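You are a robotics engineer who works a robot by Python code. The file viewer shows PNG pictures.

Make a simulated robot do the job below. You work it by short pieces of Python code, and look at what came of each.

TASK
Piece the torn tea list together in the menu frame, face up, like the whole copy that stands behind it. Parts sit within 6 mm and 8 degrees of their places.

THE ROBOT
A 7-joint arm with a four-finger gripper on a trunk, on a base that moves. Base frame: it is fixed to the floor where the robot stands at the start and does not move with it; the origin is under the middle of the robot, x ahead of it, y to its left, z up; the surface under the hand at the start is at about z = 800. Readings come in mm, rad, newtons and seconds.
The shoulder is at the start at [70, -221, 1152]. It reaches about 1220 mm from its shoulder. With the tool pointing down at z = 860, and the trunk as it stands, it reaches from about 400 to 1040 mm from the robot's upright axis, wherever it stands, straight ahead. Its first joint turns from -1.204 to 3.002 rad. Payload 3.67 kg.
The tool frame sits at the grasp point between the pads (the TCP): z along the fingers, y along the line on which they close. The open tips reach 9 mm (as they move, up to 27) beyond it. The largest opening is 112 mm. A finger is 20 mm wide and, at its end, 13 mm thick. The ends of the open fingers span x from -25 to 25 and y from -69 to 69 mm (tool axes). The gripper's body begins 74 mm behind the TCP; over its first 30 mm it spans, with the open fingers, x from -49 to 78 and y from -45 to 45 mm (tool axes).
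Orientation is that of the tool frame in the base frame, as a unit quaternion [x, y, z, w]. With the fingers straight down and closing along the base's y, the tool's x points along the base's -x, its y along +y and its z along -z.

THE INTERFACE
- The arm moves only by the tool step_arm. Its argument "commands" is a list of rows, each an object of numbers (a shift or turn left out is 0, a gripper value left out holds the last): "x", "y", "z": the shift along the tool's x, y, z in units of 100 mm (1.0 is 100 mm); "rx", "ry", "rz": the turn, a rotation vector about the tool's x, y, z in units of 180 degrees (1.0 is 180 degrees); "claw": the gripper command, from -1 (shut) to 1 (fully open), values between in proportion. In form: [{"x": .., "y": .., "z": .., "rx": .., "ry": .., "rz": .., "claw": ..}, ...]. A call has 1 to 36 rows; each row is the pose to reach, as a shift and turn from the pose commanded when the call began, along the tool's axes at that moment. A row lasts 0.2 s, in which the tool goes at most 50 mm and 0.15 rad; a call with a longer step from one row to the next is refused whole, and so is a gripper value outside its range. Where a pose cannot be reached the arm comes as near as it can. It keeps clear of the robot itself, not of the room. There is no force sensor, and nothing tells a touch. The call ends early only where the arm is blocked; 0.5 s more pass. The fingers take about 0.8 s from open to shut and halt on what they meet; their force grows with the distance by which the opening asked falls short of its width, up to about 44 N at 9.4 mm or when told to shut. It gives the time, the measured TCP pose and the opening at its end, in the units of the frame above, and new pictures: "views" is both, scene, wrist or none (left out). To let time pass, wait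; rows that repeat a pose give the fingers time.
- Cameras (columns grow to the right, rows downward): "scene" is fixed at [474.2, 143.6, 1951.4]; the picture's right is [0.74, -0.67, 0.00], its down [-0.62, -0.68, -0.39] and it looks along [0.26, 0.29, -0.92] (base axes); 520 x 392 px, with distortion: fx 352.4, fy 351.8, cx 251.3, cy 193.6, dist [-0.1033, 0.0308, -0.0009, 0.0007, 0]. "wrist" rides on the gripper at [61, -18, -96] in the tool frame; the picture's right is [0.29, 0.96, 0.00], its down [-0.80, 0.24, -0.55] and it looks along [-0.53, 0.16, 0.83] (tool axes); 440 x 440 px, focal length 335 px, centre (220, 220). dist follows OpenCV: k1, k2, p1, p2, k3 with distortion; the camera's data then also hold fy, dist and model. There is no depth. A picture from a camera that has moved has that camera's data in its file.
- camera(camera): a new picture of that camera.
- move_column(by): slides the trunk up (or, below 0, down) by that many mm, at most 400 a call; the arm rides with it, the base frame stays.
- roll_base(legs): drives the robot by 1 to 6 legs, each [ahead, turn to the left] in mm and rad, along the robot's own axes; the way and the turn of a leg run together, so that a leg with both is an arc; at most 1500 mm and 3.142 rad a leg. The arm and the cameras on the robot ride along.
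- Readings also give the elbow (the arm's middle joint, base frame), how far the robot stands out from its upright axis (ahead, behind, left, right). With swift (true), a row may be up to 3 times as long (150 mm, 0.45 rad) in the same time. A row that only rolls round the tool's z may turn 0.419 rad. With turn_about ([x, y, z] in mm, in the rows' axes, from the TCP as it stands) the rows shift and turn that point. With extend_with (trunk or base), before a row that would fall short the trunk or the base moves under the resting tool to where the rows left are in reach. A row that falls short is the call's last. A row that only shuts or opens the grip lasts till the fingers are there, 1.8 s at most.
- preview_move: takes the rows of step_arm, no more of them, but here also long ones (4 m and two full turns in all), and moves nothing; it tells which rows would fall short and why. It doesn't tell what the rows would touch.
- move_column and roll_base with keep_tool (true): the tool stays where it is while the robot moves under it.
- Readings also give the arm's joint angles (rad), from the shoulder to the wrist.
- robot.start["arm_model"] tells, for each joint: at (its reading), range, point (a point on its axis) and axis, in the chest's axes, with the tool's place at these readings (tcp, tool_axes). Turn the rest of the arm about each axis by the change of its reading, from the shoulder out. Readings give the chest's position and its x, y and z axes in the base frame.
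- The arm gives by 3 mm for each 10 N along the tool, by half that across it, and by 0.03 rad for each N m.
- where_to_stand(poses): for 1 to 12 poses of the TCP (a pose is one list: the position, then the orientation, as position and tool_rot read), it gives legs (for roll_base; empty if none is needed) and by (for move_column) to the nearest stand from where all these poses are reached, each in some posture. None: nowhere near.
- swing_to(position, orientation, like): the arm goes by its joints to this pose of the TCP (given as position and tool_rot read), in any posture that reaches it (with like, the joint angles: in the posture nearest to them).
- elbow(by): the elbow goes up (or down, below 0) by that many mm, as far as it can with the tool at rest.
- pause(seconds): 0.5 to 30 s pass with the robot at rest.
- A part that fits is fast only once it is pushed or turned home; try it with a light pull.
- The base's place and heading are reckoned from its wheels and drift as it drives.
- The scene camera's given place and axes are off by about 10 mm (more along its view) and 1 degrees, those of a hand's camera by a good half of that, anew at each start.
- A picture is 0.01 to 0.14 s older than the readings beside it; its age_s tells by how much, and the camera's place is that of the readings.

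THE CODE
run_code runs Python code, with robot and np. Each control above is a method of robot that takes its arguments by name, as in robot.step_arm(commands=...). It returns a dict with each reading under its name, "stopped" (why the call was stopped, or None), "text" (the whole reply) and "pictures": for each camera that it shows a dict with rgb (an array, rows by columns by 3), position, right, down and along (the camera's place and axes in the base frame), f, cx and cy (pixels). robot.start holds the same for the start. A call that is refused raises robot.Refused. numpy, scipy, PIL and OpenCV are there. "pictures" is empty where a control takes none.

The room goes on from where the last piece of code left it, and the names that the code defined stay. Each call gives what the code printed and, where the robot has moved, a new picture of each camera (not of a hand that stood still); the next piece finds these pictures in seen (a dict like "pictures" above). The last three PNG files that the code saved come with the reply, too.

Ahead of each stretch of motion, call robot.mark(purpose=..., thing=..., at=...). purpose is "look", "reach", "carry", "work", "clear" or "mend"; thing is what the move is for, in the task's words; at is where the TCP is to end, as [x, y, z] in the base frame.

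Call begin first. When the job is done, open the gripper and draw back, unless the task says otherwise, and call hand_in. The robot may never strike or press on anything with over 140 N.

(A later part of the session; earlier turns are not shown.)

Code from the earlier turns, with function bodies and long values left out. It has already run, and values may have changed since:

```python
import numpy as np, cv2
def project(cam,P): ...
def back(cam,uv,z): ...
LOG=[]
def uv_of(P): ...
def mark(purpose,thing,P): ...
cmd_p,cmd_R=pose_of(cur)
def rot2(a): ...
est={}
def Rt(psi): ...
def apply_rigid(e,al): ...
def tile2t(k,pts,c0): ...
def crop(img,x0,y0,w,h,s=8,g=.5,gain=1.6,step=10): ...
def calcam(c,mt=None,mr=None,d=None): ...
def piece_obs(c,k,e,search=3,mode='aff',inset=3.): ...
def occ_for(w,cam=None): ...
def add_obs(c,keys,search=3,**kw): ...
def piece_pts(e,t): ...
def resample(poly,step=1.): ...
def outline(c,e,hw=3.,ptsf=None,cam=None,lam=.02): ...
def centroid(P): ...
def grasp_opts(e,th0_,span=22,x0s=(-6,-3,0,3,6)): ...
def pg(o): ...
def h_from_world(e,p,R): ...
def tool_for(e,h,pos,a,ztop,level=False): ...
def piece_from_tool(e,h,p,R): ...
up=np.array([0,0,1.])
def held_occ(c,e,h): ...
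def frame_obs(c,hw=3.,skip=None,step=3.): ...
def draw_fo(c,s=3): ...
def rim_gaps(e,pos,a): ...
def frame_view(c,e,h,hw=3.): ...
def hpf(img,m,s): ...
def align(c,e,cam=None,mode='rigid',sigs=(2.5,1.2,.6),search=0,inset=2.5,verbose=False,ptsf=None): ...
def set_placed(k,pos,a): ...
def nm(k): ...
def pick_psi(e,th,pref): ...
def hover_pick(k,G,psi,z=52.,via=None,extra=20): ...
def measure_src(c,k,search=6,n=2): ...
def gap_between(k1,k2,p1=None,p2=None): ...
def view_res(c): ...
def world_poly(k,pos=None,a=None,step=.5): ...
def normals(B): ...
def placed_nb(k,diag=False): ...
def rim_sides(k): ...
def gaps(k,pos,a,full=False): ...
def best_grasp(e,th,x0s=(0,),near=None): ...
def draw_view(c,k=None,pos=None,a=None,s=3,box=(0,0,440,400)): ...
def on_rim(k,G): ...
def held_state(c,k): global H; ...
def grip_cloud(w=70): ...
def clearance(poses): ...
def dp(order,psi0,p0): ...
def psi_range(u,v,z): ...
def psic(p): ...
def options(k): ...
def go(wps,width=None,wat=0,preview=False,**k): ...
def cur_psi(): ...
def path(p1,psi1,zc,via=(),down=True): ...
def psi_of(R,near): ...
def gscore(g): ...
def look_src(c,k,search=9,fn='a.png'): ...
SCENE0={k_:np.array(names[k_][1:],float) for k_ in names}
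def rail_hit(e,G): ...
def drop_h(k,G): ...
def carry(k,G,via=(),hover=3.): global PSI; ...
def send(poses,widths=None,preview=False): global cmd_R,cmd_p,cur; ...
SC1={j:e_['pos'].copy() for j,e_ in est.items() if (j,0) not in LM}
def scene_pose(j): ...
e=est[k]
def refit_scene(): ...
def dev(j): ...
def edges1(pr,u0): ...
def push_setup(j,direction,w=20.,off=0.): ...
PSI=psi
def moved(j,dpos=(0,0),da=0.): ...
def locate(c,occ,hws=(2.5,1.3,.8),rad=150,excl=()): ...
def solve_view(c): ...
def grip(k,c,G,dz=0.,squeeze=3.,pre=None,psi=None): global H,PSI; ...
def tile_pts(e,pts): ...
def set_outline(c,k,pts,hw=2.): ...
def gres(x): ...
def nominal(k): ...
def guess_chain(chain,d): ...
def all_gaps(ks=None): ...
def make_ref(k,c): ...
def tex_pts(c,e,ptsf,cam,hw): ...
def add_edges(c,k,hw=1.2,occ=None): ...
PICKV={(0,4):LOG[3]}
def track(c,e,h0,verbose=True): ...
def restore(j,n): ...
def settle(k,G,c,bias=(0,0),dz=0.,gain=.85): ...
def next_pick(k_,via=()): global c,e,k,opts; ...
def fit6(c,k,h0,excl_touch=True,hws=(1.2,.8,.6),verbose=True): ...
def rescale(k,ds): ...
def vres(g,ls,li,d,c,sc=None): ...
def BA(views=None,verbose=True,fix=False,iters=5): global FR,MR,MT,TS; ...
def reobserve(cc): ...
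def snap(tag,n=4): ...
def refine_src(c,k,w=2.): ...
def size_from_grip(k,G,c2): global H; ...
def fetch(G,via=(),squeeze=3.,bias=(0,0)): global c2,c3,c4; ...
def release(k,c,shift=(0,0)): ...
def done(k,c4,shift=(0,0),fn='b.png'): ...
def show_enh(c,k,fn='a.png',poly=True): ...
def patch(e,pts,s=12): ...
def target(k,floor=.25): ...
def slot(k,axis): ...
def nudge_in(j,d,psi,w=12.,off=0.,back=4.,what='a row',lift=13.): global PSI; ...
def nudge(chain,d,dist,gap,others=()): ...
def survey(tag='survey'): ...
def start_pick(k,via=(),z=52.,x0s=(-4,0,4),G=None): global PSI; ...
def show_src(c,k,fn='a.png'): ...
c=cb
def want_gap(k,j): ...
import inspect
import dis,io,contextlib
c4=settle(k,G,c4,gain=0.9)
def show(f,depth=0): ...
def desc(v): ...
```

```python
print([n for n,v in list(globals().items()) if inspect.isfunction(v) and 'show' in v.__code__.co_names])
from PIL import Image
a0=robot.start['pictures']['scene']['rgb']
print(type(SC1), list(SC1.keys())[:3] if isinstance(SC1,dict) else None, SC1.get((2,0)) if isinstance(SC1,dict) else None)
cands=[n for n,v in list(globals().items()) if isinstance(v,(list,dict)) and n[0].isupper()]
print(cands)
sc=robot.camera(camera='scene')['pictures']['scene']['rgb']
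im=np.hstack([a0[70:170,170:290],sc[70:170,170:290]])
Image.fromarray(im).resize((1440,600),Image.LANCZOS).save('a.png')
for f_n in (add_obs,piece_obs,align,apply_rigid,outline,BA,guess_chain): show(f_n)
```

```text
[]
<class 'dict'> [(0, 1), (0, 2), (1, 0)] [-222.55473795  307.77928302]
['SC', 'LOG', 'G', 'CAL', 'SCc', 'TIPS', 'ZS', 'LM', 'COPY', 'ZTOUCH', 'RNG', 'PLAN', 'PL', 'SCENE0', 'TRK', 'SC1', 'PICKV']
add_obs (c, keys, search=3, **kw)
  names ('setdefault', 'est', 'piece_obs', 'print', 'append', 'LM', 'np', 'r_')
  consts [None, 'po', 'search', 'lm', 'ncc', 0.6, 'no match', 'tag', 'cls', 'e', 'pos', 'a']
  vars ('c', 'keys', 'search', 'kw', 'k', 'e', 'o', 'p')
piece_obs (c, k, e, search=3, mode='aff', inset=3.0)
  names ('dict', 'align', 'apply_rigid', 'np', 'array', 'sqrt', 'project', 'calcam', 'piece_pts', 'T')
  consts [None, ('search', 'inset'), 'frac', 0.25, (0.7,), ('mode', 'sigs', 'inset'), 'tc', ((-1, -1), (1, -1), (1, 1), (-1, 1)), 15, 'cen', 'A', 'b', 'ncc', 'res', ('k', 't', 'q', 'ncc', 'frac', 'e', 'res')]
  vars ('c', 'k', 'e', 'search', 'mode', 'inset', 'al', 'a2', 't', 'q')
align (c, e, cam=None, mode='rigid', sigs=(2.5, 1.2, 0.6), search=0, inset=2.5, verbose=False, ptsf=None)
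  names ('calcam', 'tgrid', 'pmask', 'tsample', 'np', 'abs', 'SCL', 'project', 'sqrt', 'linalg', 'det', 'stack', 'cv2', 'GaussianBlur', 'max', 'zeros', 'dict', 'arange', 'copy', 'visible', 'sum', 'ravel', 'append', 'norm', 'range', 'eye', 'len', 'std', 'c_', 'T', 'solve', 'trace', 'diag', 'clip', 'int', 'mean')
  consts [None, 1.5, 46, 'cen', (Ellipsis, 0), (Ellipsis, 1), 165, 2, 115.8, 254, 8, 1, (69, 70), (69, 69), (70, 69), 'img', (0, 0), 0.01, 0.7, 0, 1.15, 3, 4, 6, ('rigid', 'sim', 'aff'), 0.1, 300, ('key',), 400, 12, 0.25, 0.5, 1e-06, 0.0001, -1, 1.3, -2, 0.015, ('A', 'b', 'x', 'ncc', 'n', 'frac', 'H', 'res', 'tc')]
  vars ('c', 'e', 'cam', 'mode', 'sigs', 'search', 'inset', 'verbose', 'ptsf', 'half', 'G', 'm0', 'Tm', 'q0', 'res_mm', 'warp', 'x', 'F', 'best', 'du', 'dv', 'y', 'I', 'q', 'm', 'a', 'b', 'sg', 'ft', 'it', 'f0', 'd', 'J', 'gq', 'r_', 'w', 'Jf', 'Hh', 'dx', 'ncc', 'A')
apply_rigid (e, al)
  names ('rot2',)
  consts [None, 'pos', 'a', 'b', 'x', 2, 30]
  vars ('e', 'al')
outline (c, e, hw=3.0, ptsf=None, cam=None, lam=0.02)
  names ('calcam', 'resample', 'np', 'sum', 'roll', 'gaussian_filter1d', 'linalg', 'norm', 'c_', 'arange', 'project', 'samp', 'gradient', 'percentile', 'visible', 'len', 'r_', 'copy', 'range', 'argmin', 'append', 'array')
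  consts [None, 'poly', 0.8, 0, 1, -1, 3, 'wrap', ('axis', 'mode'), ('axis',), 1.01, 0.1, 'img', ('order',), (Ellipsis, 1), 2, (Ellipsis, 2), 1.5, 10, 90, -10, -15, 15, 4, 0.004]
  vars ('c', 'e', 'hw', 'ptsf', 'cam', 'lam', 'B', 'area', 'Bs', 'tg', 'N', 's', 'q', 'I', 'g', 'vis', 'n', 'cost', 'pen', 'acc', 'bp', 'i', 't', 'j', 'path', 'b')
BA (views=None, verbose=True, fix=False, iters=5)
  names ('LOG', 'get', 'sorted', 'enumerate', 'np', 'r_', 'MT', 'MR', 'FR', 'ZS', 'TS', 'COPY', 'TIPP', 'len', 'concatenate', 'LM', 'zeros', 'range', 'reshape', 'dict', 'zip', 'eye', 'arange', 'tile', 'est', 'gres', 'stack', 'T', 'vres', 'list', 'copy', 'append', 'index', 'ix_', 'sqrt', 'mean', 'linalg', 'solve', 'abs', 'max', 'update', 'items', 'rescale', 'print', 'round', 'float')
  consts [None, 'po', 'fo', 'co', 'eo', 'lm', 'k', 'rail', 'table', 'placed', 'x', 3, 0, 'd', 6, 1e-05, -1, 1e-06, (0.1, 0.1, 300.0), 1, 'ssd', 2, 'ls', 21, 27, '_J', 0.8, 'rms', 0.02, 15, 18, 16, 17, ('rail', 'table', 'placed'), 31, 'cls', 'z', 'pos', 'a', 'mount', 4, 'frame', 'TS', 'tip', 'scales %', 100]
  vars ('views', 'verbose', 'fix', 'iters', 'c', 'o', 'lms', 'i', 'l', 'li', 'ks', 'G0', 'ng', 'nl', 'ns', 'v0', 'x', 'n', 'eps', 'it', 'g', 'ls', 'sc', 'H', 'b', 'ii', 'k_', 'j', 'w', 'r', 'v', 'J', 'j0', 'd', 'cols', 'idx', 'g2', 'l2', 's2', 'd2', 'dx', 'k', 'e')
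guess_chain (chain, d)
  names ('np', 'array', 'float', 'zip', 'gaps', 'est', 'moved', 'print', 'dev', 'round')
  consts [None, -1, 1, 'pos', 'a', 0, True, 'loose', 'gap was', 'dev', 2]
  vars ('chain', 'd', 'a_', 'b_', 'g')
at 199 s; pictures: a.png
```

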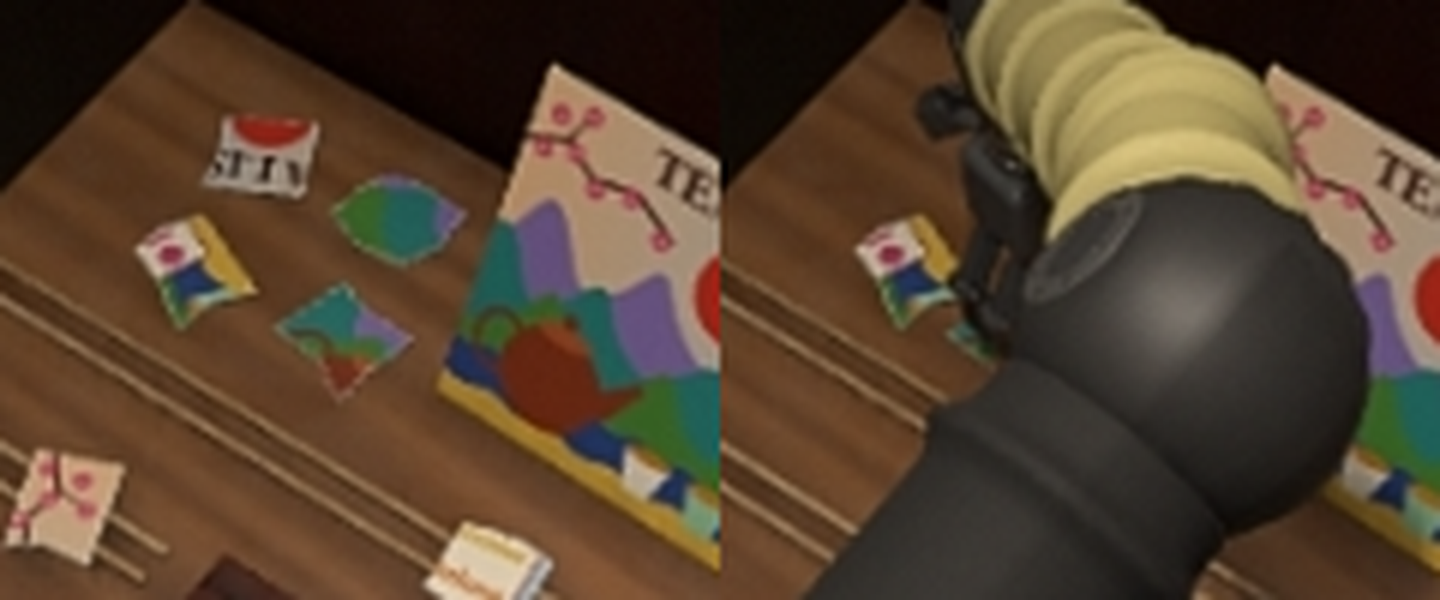

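```python
print(len(LOG), LOG[-1].keys())
for i,v in enumerate(LOG):
    try:
        p=uv_of(np.array(v['tp'])) if 'tp' in v else None
    except Exception: p=None
    print(i,v.get('tag'),v.get('time'),None if p is None else np.round(p,0),end=' | ')
```

```text
87 dict_keys(['position', 'right', 'down', 'along', 'f', 'cx', 'cy', 'age_s', 'rgb', 'img', 'tag', 'tcp', 'R', 'width', 'q', 'cmd_p', 'cmd_R', 'd0', 'd', 'occ', 'po'])
0 stand None None | 1 copy None None | 2 green1 None None | 3 green2 None None | 4 green_grip None None | 5 green_hover None None | 6 green_low None None | 7 green_low2 None None | 8 green_low3 None None | 9 green_rel None None | 10 Jasmine Oolong_pick None None | 11 Jasmine Oolong_grip None None | 12 Jasmine Oolong_hover None None | 13 Jasmine Oolong_low None None | 14 Jasmine Oolong_rel None None | 15 ST_pick None None | 16 ST_grip None None | 17 ST_hover None None | 18 ST_low None None | 19 ST_rel None None | 20 A LIS_pick None None | 21 A LIS_grip None None | 22 A LIS_hover None None | 23 A LIS_low None None | 24 A LIS_rel None None | 25 TE_pick None None | 26 TE_grip None None | 27 TE_hover None None | 28 TE_low None None | 29 TE_rel None None | 30 blossom_pick None None | 31 push0 None None | 32 push1 None None | 33 push2 None None | 34 push3 None None | 35 blossom_grip None None | 36 blossom_hover None None | 37 blossom_low None None | 38 blossom_rel None None | 39 yellow/orange dots_pick None None | 40 yellow/orange dots_grip None None | 41 yellow/orange dots_hover None None | 42 yellow/orange dots_low None None | 43 yellow/orange dots_rel None None | 44 sun_pick None None | 45 sun_grip None None | 46 sun_hover None None | 47 sun_low None None | 48 sun_rel None None | 49 mountain 2_pick None None | 50 mountain 2_grip None None | 51 mountain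 2_hover None None | 52 mountain 2_low None None | 53 mountain 2_low None None | 54 mountain 2_rel None None | 55 push_in None None | 56 push_end None None | 57 survey None None | 58 mountain 1_pick None None | 59 mountain 1_pick2 None None | 60 mountain 1_grip None None | 61 mountain 1_hover None None | 62 mountain 1_low None None | 63 mountain 1_rel None None | 64 White Black_pick None None | 65 White Black_grip None None | 66 White Black_hover None None | 67 White Black_low None None | 68 White Black_rel None None | 69 blue/black dots_pick None None | 70 blue/black dots_grip None None | 71 blue/black dots_hover None None | 72 blue/black dots_low None None | 73 blue/black dots_low None None | 74 blue/black dots_rel None None | 75 teal hills_pick None None | 76 teal hills_grip None None | 77 teal hills_hover None None | 78 teal hills_low None None | 79 teal hills_low None None | 80 teal hills_rel None None | 81 teapot lid_pick None None | 82 teapot lid_grip None None | 83 teapot lid_hover None None | 84 teapot lid_low None None | 85 teapot lid_rel None None | 86 teapot handle_pick None None |
at 199 s; pictures: none, as the robot has not moved
```

```python
for i in (0,1,15,20,21,25,30,39,44,49,58,59,64,75,76,86):
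    v=LOG[i]; print(i,v['tag'],np.round(uv_of(v['tcp']),0),np.round(v['tcp'][2],0))
ims=[LOG[i]['rgb'] for i in (1,20,21,75,76,86)]
g=lambda a:(255*(np.asarray(a)/255.)**0.6).astype(np.uint8)
Image.fromarray(np.vstack([np.hstack([g(a) for a in ims[:3]]),np.hstack([g(a) for a in ims[3:]])])).save('a.png')
```

```text
0 stand [ -24.   89. 1124.] 1124.0
1 copy [  36.  253. 1145.] 1145.0
15 ST_pick [-398. -114.  862.] 862.0
20 A LIS_pick [-351.  399.  857.] 857.0
21 A LIS_grip [-346.  397.  825.] 825.0
25 TE_pick [-419.    5.  864.] 864.0
30 blossom_pick [-286.  113.  864.] 864.0
39 yellow/orange dots_pick [405. 217. 864.] 864.0
44 sun_pick [ 58. 216. 865.] 865.0
49 mountain 2_pick [275. 216. 864.] 864.0
58 mountain 1_pick [282. 103. 864.] 864.0
59 mountain 1_pick2 [282. 104. 862.] 862.0
64 White Black_pick [285. 387. 857.] 857.0
75 teal hills_pick [-247.  401.  856.] 856.0
76 teal hills_grip [-242.  406.  825.] 825.0
86 teapot handle_pick [-224.  313.  853.] 853.0
at 199 s; pictures: a.png
```

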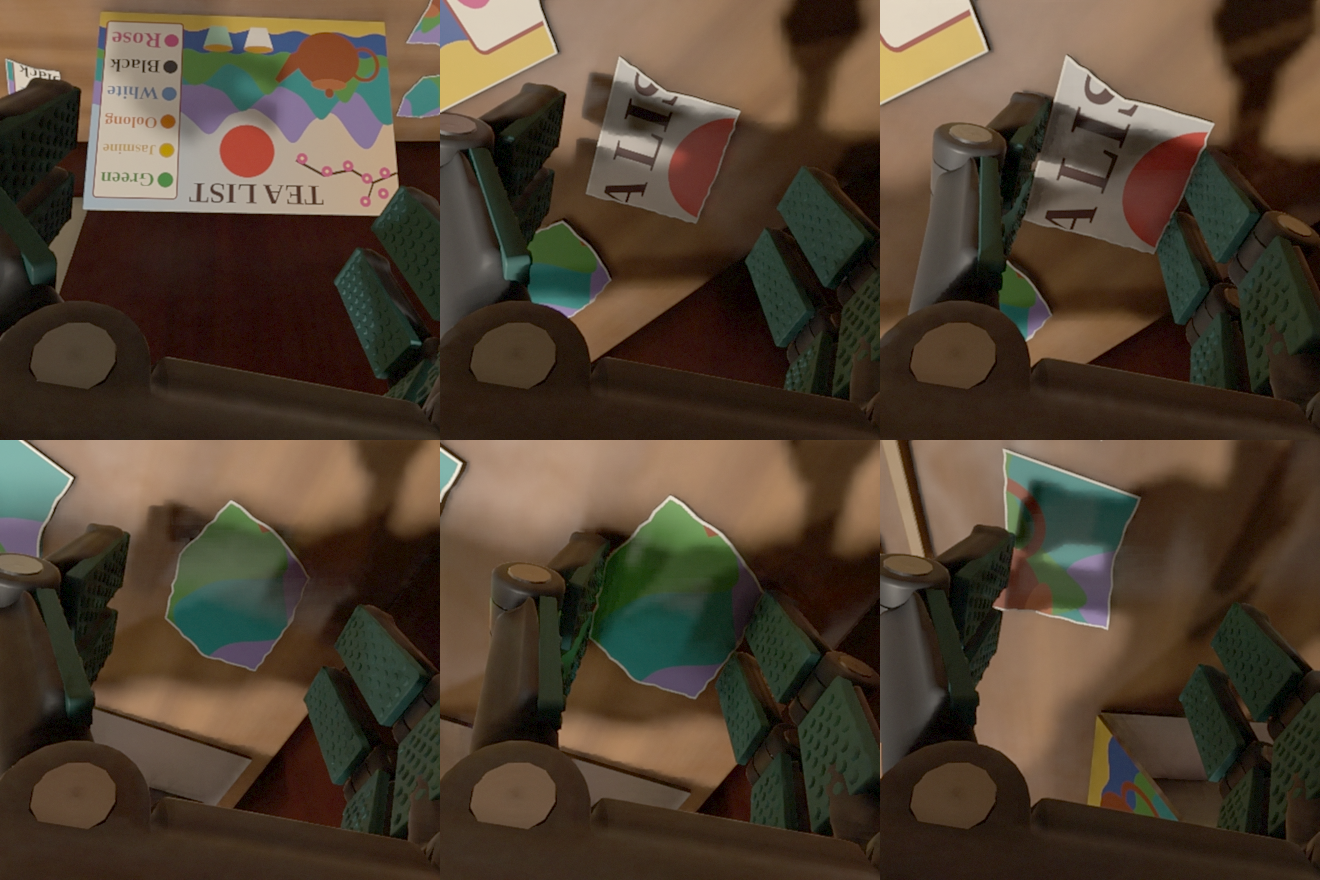

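```python
print(type(SCENE0), {kk:desc(v) for kk,v in SCENE0[(2,0)].items()} if isinstance(SCENE0.get((2,0)),dict) else SCENE0.get((2,0)))
print(c.get('po'))
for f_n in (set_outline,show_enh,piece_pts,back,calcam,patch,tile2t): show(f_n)
cam=calcam(c)
cs=[(124,10),(260,58),(228,189),(113,167)]
Ps=np.array([uv_of(back(cam,np.array(p,float),804.4)) for p in cs]); print(np.round(Ps,1), Ps.mean(0))
```

```text
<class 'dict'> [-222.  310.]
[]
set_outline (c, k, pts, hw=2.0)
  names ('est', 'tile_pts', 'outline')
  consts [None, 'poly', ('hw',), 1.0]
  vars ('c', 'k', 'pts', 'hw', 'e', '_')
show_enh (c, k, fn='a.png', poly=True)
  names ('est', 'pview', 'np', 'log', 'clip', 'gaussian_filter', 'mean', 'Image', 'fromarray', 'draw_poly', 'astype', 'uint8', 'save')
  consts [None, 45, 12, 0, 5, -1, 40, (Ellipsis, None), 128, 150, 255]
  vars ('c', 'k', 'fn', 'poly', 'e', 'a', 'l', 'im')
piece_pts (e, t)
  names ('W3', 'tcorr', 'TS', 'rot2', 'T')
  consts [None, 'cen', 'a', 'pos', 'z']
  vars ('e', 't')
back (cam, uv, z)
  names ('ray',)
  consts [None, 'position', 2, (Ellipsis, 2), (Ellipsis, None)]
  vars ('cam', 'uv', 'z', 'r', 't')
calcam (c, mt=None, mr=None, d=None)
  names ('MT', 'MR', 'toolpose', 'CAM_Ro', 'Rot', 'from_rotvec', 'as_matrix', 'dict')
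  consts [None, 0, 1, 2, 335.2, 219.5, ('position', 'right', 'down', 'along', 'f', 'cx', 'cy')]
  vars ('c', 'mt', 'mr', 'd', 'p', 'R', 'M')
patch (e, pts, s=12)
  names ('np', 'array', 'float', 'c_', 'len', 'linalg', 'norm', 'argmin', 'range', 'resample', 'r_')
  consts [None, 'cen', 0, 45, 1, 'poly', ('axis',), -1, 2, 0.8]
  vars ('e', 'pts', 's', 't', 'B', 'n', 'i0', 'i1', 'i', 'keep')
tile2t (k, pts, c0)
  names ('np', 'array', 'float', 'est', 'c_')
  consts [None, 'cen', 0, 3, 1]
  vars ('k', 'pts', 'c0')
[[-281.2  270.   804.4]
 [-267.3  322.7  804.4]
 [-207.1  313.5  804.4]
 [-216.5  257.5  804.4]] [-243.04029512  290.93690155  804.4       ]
at 199 s; pictures: none, as the robot has not moved
```

```python
e=est[(2,0)]
e['pos']=np.array([-243.5,291.0]); e['a']=np.radians(-14.8); e['ls']=0.0
cs=[(124,10),(190,31),(260,58),(245,90),(232,118),(230,150),(228,189),(190,183),(150,173),(113,167),(122,130),(129,95),(127,50)]
Ps=np.array([uv_of(back(cam,np.array(p,float),e['z']))[:2] for p in cs])
tt=(Ps-e['pos'])@rot2(e['a'])+e['cen']   # inverse rotation
print(np.round(tt,1))
e['poly']=resample(tt,0.8)
chk=project(cam,piece_pts(e,tt)); print(np.round(np.asarray(chk)[:3],1))
e.pop('fine',None)
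for it in range(2):
    al=align(c,e,search=6 if it==0 else 2,inset=3.5)
    old=piece_pts(e,e['poly'])
    apply_rigid(e,al); print(al['ncc'],al['x'],e['pos'],np.degrees(e['a']))
    e['poly']=(np.array([uv_of(p)[:2] for p in old])-e['pos'])@rot2(e['a'])+e['cen']
show_enh(c,(2,0))
```

```text
[[-159.9  -58.3]
 [-160.6  -32.9]
 [-159.9   -3.6]
 [-146.5   -5.2]
 [-133.6   -6.6]
 [-119.1   -2.7]
 [ -99.1    2.9]
 [ -96.7  -16.2]
 [ -96.1  -36.2]
 [ -93.9  -53.8]
 [-113.5  -52.3]
 [-129.7  -51.7]
 [-146.7  -55.1]]
[[124.7  11.2]
 [189.9  32. ]
 [259.1  58.7]]
0.8464067520660175 [-0.32553269 -1.35684105  0.00088549] [-244.16133191  289.77133028] -14.798308844508876
0.848362840519731 [ 0.0385269   0.05218055 -0.02162818] [-244.1107551   289.81193961] -14.83961562417594
at 199 s; pictures: a.png
```

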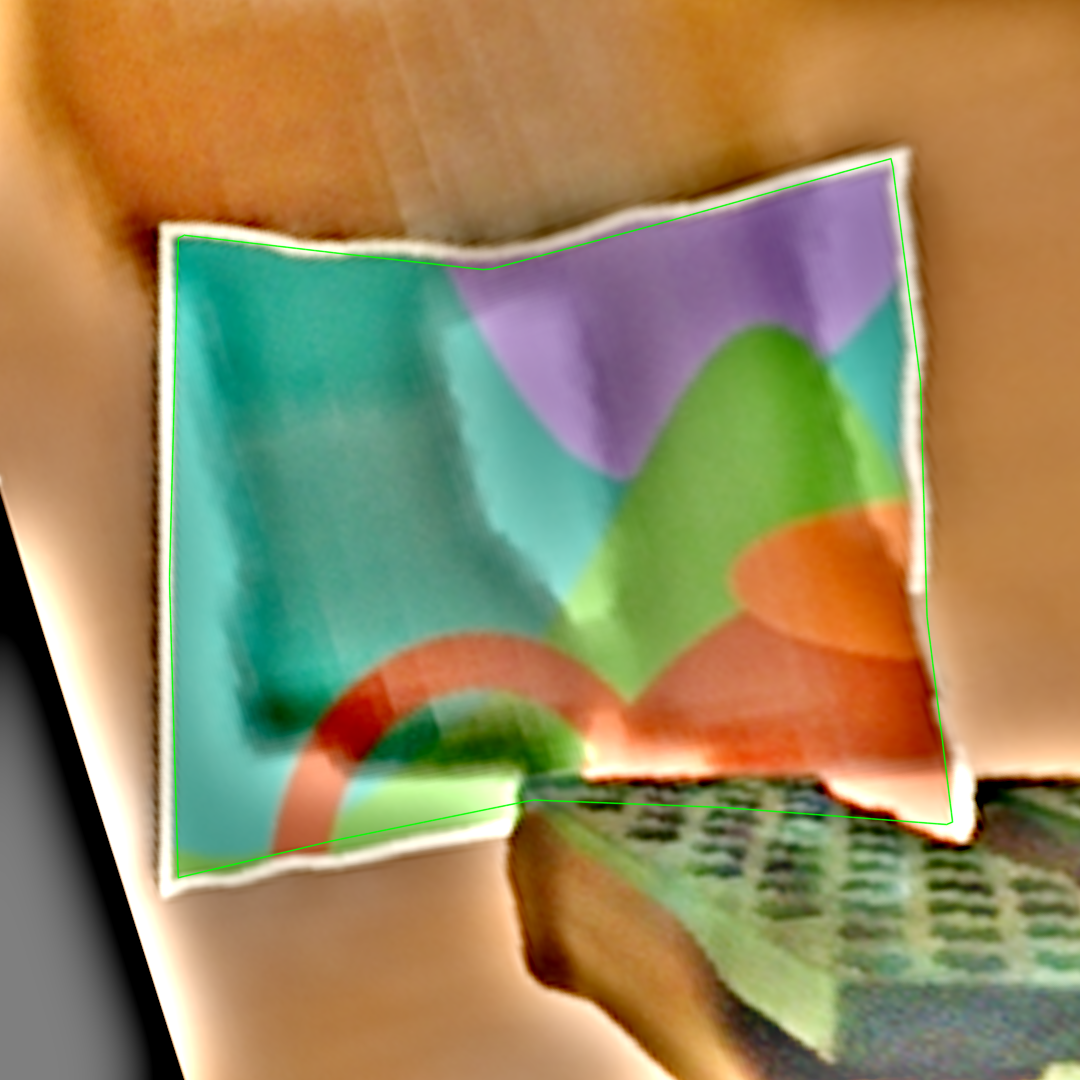

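```python
px=np.array([(160,222),(330,240),(490,245),(640,208),(910,147),(925,380),(925,600),(972,780),(1005,935),(800,875),(600,830),(520,833),(162,897)],float)
e['poly']=resample(np.c_[e['cen'][0]+(px[:,0]/12-45),e['cen'][1]+(45-px[:,1]/12)],0.8)
o=sorted(grasp_opts(e,91,span=10,x0s=(-4,0,4)),key=gscore)
for G in o[:3]: pg(G)
G=o[0]
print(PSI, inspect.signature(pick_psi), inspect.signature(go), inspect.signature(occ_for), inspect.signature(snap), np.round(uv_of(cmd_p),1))
dis.dis(start_pick)
```

```text
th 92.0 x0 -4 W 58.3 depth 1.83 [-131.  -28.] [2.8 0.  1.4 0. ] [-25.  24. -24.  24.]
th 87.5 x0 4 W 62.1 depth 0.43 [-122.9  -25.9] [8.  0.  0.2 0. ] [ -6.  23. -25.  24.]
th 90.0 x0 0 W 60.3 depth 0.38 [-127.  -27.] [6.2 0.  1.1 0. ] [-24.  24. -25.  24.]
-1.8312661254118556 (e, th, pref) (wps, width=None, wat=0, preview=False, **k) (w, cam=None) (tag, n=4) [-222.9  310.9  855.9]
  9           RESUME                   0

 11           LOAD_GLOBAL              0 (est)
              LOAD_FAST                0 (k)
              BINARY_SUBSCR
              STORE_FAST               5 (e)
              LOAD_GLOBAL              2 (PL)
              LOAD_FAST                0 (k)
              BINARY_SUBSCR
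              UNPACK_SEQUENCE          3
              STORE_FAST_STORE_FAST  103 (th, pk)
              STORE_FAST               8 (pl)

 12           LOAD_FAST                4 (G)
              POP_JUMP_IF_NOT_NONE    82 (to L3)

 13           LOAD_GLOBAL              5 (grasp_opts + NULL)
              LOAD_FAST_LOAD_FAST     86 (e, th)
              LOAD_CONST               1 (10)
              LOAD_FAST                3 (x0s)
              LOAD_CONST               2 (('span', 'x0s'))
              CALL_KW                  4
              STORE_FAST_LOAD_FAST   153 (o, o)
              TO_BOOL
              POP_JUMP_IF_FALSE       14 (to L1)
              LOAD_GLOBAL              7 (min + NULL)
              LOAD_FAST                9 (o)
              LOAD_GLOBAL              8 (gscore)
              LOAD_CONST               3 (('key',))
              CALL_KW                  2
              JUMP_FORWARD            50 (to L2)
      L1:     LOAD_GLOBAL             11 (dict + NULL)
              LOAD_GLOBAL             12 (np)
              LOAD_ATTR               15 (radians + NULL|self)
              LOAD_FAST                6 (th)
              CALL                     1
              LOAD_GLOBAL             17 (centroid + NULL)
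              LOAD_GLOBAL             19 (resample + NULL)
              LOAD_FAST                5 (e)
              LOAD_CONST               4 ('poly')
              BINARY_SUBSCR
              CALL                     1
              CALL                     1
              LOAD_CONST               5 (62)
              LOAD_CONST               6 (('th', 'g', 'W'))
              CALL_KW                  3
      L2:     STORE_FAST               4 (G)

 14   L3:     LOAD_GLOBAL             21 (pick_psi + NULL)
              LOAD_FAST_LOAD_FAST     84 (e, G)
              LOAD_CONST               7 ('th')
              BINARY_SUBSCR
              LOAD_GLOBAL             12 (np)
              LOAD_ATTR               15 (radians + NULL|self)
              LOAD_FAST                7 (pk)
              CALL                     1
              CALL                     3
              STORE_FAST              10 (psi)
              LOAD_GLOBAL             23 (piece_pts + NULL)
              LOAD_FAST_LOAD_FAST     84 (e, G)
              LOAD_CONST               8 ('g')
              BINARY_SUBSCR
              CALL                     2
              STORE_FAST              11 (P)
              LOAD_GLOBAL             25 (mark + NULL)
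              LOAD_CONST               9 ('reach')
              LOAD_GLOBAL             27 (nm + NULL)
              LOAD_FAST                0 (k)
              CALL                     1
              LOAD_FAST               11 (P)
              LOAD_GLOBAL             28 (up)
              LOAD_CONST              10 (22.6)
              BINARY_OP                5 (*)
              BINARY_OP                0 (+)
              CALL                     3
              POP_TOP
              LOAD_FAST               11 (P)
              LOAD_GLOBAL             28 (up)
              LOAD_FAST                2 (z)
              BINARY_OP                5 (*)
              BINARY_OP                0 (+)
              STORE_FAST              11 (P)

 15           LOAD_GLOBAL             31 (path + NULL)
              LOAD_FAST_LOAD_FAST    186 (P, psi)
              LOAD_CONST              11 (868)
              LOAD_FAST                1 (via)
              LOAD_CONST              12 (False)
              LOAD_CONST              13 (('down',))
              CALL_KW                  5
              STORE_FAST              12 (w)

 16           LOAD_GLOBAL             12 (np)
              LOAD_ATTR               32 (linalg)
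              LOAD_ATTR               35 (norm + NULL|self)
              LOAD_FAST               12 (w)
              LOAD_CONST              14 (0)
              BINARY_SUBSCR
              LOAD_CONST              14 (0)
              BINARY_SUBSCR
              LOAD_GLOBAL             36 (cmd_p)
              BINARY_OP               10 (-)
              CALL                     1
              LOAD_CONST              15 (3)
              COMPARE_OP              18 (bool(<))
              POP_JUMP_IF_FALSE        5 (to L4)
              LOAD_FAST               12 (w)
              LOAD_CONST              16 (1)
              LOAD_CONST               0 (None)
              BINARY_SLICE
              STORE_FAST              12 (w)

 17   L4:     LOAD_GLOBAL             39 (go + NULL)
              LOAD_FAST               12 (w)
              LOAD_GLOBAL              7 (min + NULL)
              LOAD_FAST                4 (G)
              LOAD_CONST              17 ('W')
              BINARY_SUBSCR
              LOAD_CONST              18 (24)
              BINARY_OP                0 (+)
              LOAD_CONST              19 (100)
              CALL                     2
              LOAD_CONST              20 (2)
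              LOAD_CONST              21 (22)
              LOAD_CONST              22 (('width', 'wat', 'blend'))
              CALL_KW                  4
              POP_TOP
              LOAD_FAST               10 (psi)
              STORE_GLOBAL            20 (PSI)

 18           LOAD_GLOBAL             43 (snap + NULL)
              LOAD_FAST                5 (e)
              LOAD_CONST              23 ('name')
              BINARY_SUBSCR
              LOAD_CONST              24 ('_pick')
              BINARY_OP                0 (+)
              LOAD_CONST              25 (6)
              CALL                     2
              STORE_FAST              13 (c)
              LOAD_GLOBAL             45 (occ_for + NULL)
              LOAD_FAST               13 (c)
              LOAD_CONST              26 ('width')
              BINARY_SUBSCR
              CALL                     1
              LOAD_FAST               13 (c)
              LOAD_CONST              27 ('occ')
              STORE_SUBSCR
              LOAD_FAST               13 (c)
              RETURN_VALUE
at 199 s; pictures: none, as the robot has not moved
```

```python
k=(2,0)
psi=pick_psi(e,G['th'],np.radians(-105)); P=piece_pts(e,G['g'])
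print(np.degrees(psi),np.round(uv_of(P),1))
mark('reach',nm(k),P+up*22.6)
go([(P+up*51,Rt(psi))],width=None); PSI=psi
c=snap(e['name']+'_pick',6); c['occ']=occ_for(c['width']); PICKV[k]=c
measure_src(c,k,search=4,n=2)
opts=refine_src(c,k); e['fine']=True
show_src(c,k)
for G in opts[:4]: pg(G)
```

```text
-102.83961562417593 [-246.2  290.6  804. ]
t 200.0 n 3 uvz [-246.7  292.8  855.5] err [-0.5  2.2  0.5] rot [-0.0014 -0.0014 -0.0016] w 83.0 j7 -0.375 elbow z 1357.6 stopped None
(2, 0) [-244.5  289.5] -14.5 ncc 0.914 vis 1.0 scale -0.0212
refined: d [ 0.1 -0.2  0.5] scale left -0.0192 extent [-160.83  -61.72] [-90.16   4.42]
  template gap to (1, 0) [0.42 0.54 0.63]
  template gap to (2, 1) [-0.16  0.25  0.62]
th 93.0 x0 -6 W 58.5 depth 1.32 [-132.9  -29.2] [0.6 0.  2.9 0. ] [-24.  24. -24.  24.]
th 92.5 x0 -4 W 59.6 depth 1.19 [-130.9  -28.8] [1.8 0.  2.9 0. ] [-25.  24. -25.  25.]
th 85.5 x0 6 W 63.2 depth 0.77 [-120.6  -25.9] [8.1 0.  0.1 0. ] [ -6.  20. -25.  25.]
th 86.5 x0 4 W 62.8 depth 0.67 [-122.7  -25.9] [8.5 0.  0.3 0. ] [ -5.  22. -24.  25.]
at 200 s; pictures: scene, wrist, a.png
```

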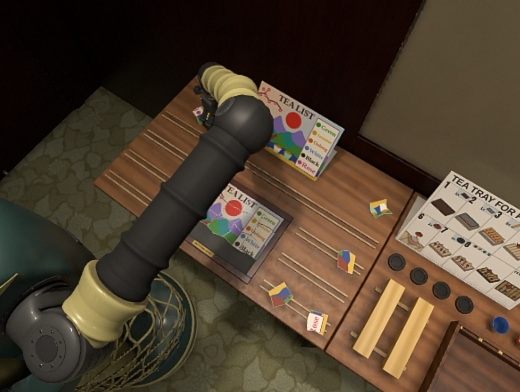

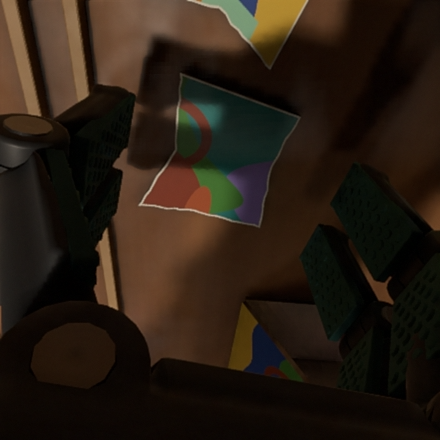

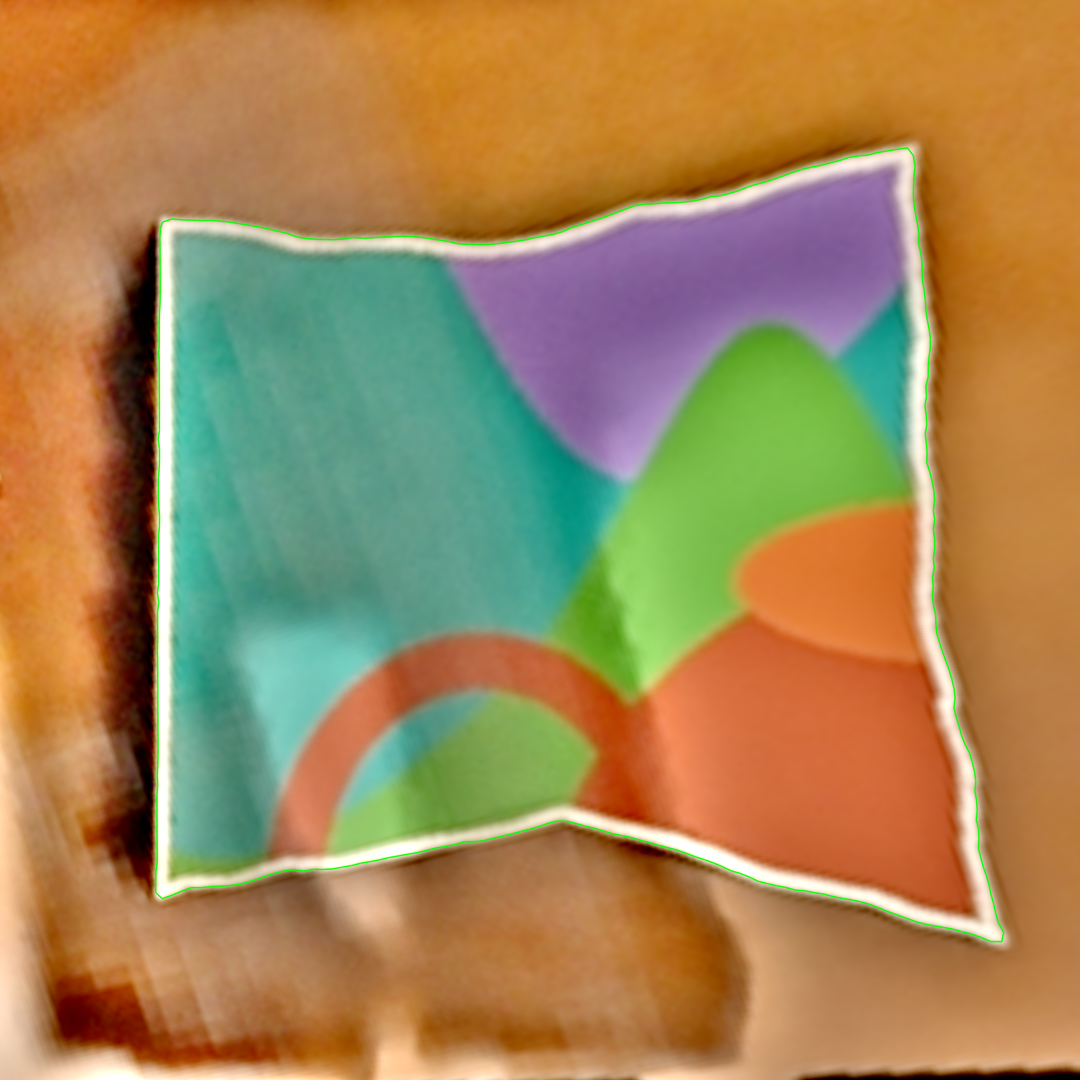

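```python
opts=sorted(grasp_opts(e,91,span=12,x0s=(-12,-10,-9,-8,-7,-6,-4,-2,0)),key=gscore)
for G in opts[:8]: pg(G)
print([round(float(gscore(G)),2) for G in opts[:8]])
cam=calcam(c)
for z in (801,808):
    print(z,[np.round(uv_of(back(cam,np.array(p,float),z))[:2],1) for p in [(79,5),(90,80),(117,300),(26,5),(45,100)]])
print('piece',np.round([uv_of(p)[:2] for p in piece_pts(e,e['poly'])],1).min(0))
crop(c['rgb'],0,0,220,330,4) if False else None
g=lambda a:(255*(np.asarray(a)/255.)**0.55).astype(np.uint8)
Image.fromarray(g(c['rgb'])).resize((1100,1100),Image.LANCZOS).save('a.png')
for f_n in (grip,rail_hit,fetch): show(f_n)
```

```text
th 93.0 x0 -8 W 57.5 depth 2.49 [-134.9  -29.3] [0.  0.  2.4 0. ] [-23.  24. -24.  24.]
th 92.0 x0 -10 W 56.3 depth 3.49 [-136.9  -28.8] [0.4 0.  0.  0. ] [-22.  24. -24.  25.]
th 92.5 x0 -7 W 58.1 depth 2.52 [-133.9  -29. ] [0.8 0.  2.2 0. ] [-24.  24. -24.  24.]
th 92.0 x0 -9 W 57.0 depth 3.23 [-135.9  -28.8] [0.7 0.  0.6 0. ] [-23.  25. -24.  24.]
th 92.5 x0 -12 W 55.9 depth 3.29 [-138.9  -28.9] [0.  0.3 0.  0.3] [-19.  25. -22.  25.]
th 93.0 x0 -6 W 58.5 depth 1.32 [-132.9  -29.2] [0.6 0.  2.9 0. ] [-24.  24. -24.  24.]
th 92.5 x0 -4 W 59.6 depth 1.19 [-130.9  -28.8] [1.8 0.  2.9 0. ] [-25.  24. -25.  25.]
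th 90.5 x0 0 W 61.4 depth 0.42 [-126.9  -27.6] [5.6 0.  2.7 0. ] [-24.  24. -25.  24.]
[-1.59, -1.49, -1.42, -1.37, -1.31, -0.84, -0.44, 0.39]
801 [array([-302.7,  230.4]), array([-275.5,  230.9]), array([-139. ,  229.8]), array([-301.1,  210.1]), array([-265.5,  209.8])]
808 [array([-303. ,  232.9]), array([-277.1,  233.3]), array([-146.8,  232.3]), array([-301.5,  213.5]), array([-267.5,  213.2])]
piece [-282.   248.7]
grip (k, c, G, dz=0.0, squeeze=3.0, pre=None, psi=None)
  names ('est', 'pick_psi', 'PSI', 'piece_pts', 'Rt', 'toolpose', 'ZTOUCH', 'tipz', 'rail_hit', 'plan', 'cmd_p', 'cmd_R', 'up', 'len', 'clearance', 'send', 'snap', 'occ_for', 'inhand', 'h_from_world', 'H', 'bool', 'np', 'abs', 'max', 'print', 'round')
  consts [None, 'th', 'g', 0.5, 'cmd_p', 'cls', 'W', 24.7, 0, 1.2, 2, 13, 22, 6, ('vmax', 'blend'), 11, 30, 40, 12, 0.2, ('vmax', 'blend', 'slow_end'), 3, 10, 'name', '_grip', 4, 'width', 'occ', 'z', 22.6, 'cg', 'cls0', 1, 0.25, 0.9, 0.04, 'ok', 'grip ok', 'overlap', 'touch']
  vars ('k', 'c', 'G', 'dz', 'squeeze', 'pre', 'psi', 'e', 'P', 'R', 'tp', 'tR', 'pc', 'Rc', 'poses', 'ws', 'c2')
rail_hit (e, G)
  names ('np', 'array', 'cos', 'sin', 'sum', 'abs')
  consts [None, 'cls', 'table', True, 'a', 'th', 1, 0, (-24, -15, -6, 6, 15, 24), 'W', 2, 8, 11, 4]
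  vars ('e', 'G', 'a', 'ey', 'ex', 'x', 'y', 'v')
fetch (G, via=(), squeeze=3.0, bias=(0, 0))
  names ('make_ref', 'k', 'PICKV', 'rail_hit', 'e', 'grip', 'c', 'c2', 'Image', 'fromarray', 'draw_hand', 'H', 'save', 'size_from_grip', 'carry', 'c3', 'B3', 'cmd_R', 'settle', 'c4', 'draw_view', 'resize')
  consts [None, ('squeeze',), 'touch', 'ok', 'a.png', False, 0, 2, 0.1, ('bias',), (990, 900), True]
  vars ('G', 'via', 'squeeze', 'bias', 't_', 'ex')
at 200 s; pictures: a.png
```

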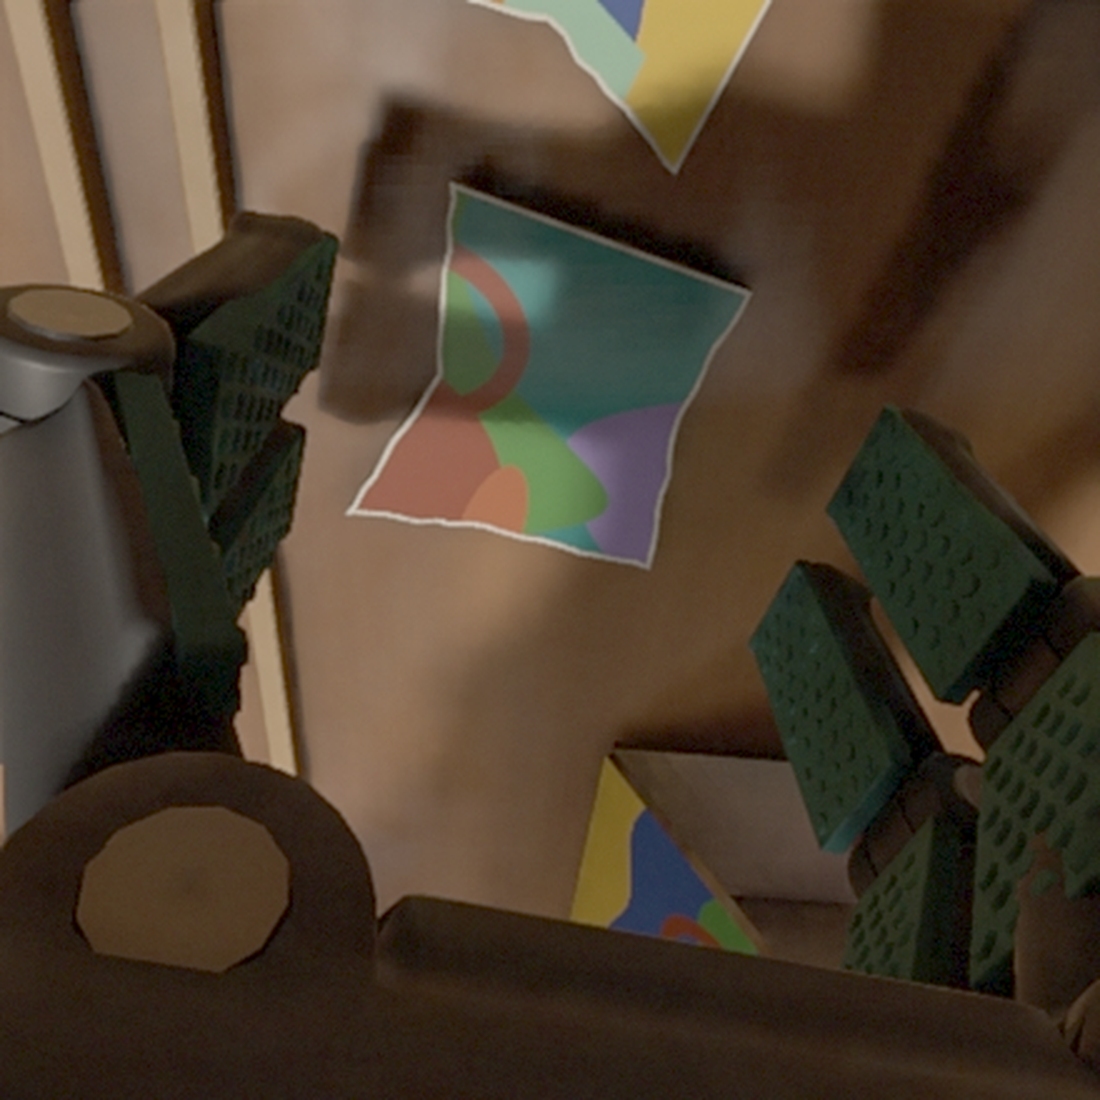

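```python
G=opts[1]; pg(G)
try:
    fetch(G,via=[(-215,200)])
except Exception as ex:
    print('ERR',repr(ex))
```

```text
th 92.0 x0 -10 W 56.3 depth 3.49 [-136.9  -28.8] [0.4 0.  0.  0. ] [-22.  24. -24.  25.]
t 201.7 n 6 uvz [-252.9  290.8  825.4] err [-1.   0.2  0.7] rot [0.     0.     0.0036] w 55.9 j7 -0.375 elbow z 1336.1 stopped None
in hand [-8.67  0.23 23.1 ] yaw -177.28 tilt [0.15 0.06] n 142 res 0.01 y span -28.51 28.08 tip 25.16
grip ok True overlap 2.05 touch True
size cues % [ 0.  -0.2] -> h [-8.64  0.2  23.1 ] [-177.33    0.07   -0.04]
t 204.6 n 12 uvz [-136.3  -23.3  846. ] err [-0.2  0.5  0.9] rot [-0.0012 -0.0016  0.0015] w 55.9 j7 0.161 elbow z 1484.3 stopped None
held: change [-0.01 -0.    0.  ] [0.07 0.01 0.01] n 141 79 res 0.01
d [-0.3  1.2 -0.6] sd [0.09 0.06 0.11] off target [-1.38  0.5 ] 0.14 height 7.7 {(1, 0): (-0.5, 0.05), (1, 1): (4.26, 4.48), (2, 1): (1.63, 2.47), 'rim2': (-0.19, -0.11)}
step [ 1.12 -0.39 -3.28] -0.11
t 205.0 n 1 uvz [-136.7  -24.1  842.6] err [-1.7  0.2  0.8] rot [0.     0.     0.0034] w 55.9 j7 0.169 elbow z 1485.4 stopped None
held: change [ 0.02  0.   -0.  ] [-0.    0.01  0.  ] n 140 79 res 0.01
d [0.1 0.1 0.9] sd [0.09 0.06 0.11] off target [-0.57 -0.12] 0.17 height 5.79 {(1, 0): (0.36, 0.75), (1, 1): (3.97, 4.16), (2, 1): (1.03, 1.73), 'rim2': (0.61, 0.7)}
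track err [-1.44  0.44  0.33] -> [-1.75  0.22  1.69] [0.0037 0.006 ]
at 205 s; pictures: scene, wrist, a.png
```

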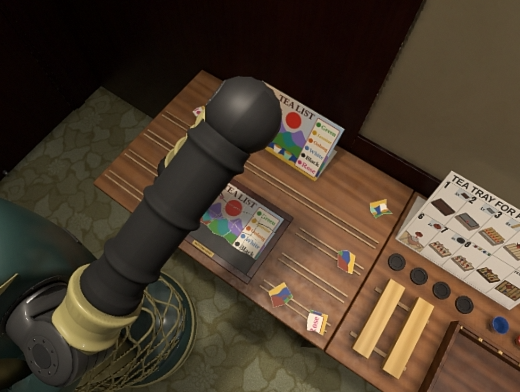

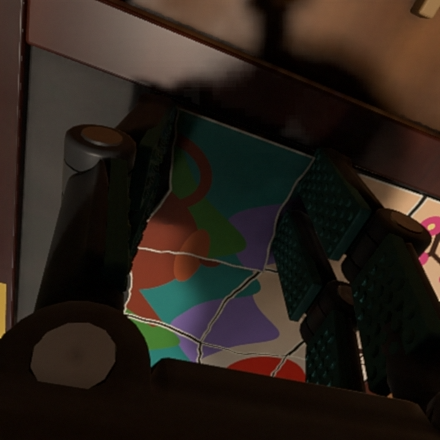

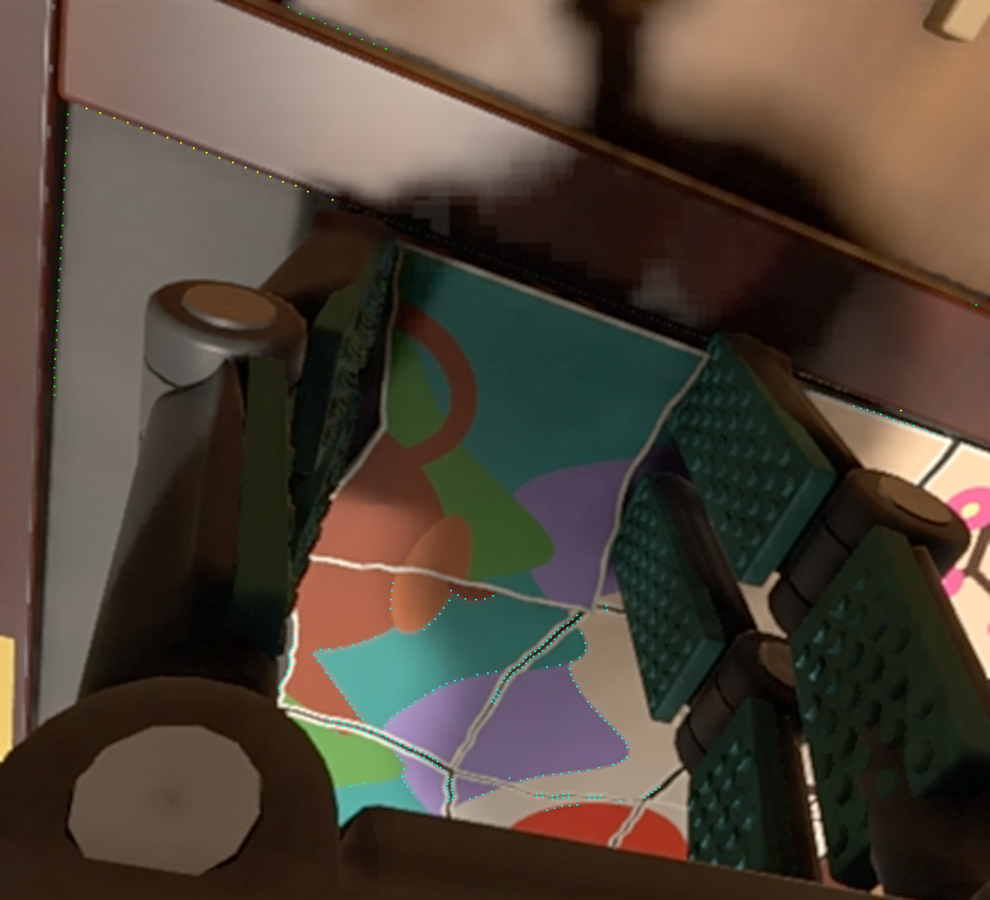

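```python
ok=done(k,c4)
print(ok)
for c_ in range(5): print('slot v',c_,round(slot((3,c_),1),2), 'fine' in est[(3,c_)])
for c_ in range(5):
    for r_ in range(3):
        j=(r_,c_); g_=gaps(j,est[j]['pos'],est[j]['a'])
        print(j,{a:b for a,b in g_.items() if isinstance(a,str) or a==(r_-1,c_)}, np.round(dev(j)[0],2) if isinstance(dev(j),tuple) else dev(j))
```

```text
t 205.7 n 1 uvz [-136.9  -24.2  842.1] err [-1.9  0.   0.3] rot [-0.0016  0.0012 -0.0038] w 66.5 j7 0.182 elbow z 1480.2 stopped None
(2, 0) h [-9.52  0.34 27.39] [-177.3     0.25    0.14] n 141 81 res 0.02 z over level: mean 0.12 min -0.02 max 0.26
in-hand shift [-0.88  0.14  4.29] -0.03 | off target [-0.08 -0.3 ] -0.23
placed (2, 0) vs nominal [-0.31 -0.77] 0.06 {(1, 0): (0.66, 0.97), (1, 1): (3.69, 4.15), (2, 1): (0.82, 1.24), 'rim2': (1.06, 1.17)} frame [  0.6    5.31  -0.   160.58 112.56] scale -0.03
flat True
True
slot v 0 0.97 False
slot v 1 1.17 False
slot v 2 2.01 False
slot v 3 1.82 False
slot v 4 0.87 False
(0, 0) {'rim1': (1.8, 1.95), 'rim2': (1.24, 1.37)} [-0.54613319 -1.23775061]
(1, 0) {(0, 0): (0.21, 0.42), 'rim2': (1.62, 1.96)} [ 0.24833083 -0.40146458]
(2, 0) {(1, 0): (0.66, 0.97), 'rim2': (1.06, 1.17)} [-0.31087216 -0.77418393]
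(0, 1) {'rim1': (0.16, 0.25)} [1.64215245 0.51592552]
(1, 1) {(0, 1): (1.41, 1.95)} [ 1.6481076  -0.32006873]
(2, 1) {(1, 1): (0.3, 0.96)} [ 0.56525373 -0.56930027]
(0, 2) {'rim1': (1.16, 1.3)} [ 0.30025526 -0.25751289]
(1, 2) {(0, 2): (0.3, 0.47)} [ 0.89166768 -1.01854928]
(2, 2) {(1, 2): (0.69, 1.18)} [0.69777159 0.27282839]
(0, 3) {'rim1': (0.78, 0.98)} [-0.46656115 -0.29169754]
(1, 3) {(0, 3): (0.26, 0.75)} [ 0.28726434 -0.5666762 ]
(2, 3) {(1, 3): (0.12, 0.64)} [1.11937899 0.08187491]
(0, 4) {'rim0': (2.28, 2.41), 'rim1': (1.77, 1.89)} [-0.80693156 -1.02716669]
(1, 4) {(0, 4): (0.9, 1.35), 'rim0': (0.44, 0.58)} [ 0.84694654 -1.64191276]
(2, 4) {(1, 4): (0.22, 0.37), 'rim0': (0.04, 0.13)} [ 1.15771032 -0.86568869]
at 206 s; pictures: scene, wrist, b.png
```

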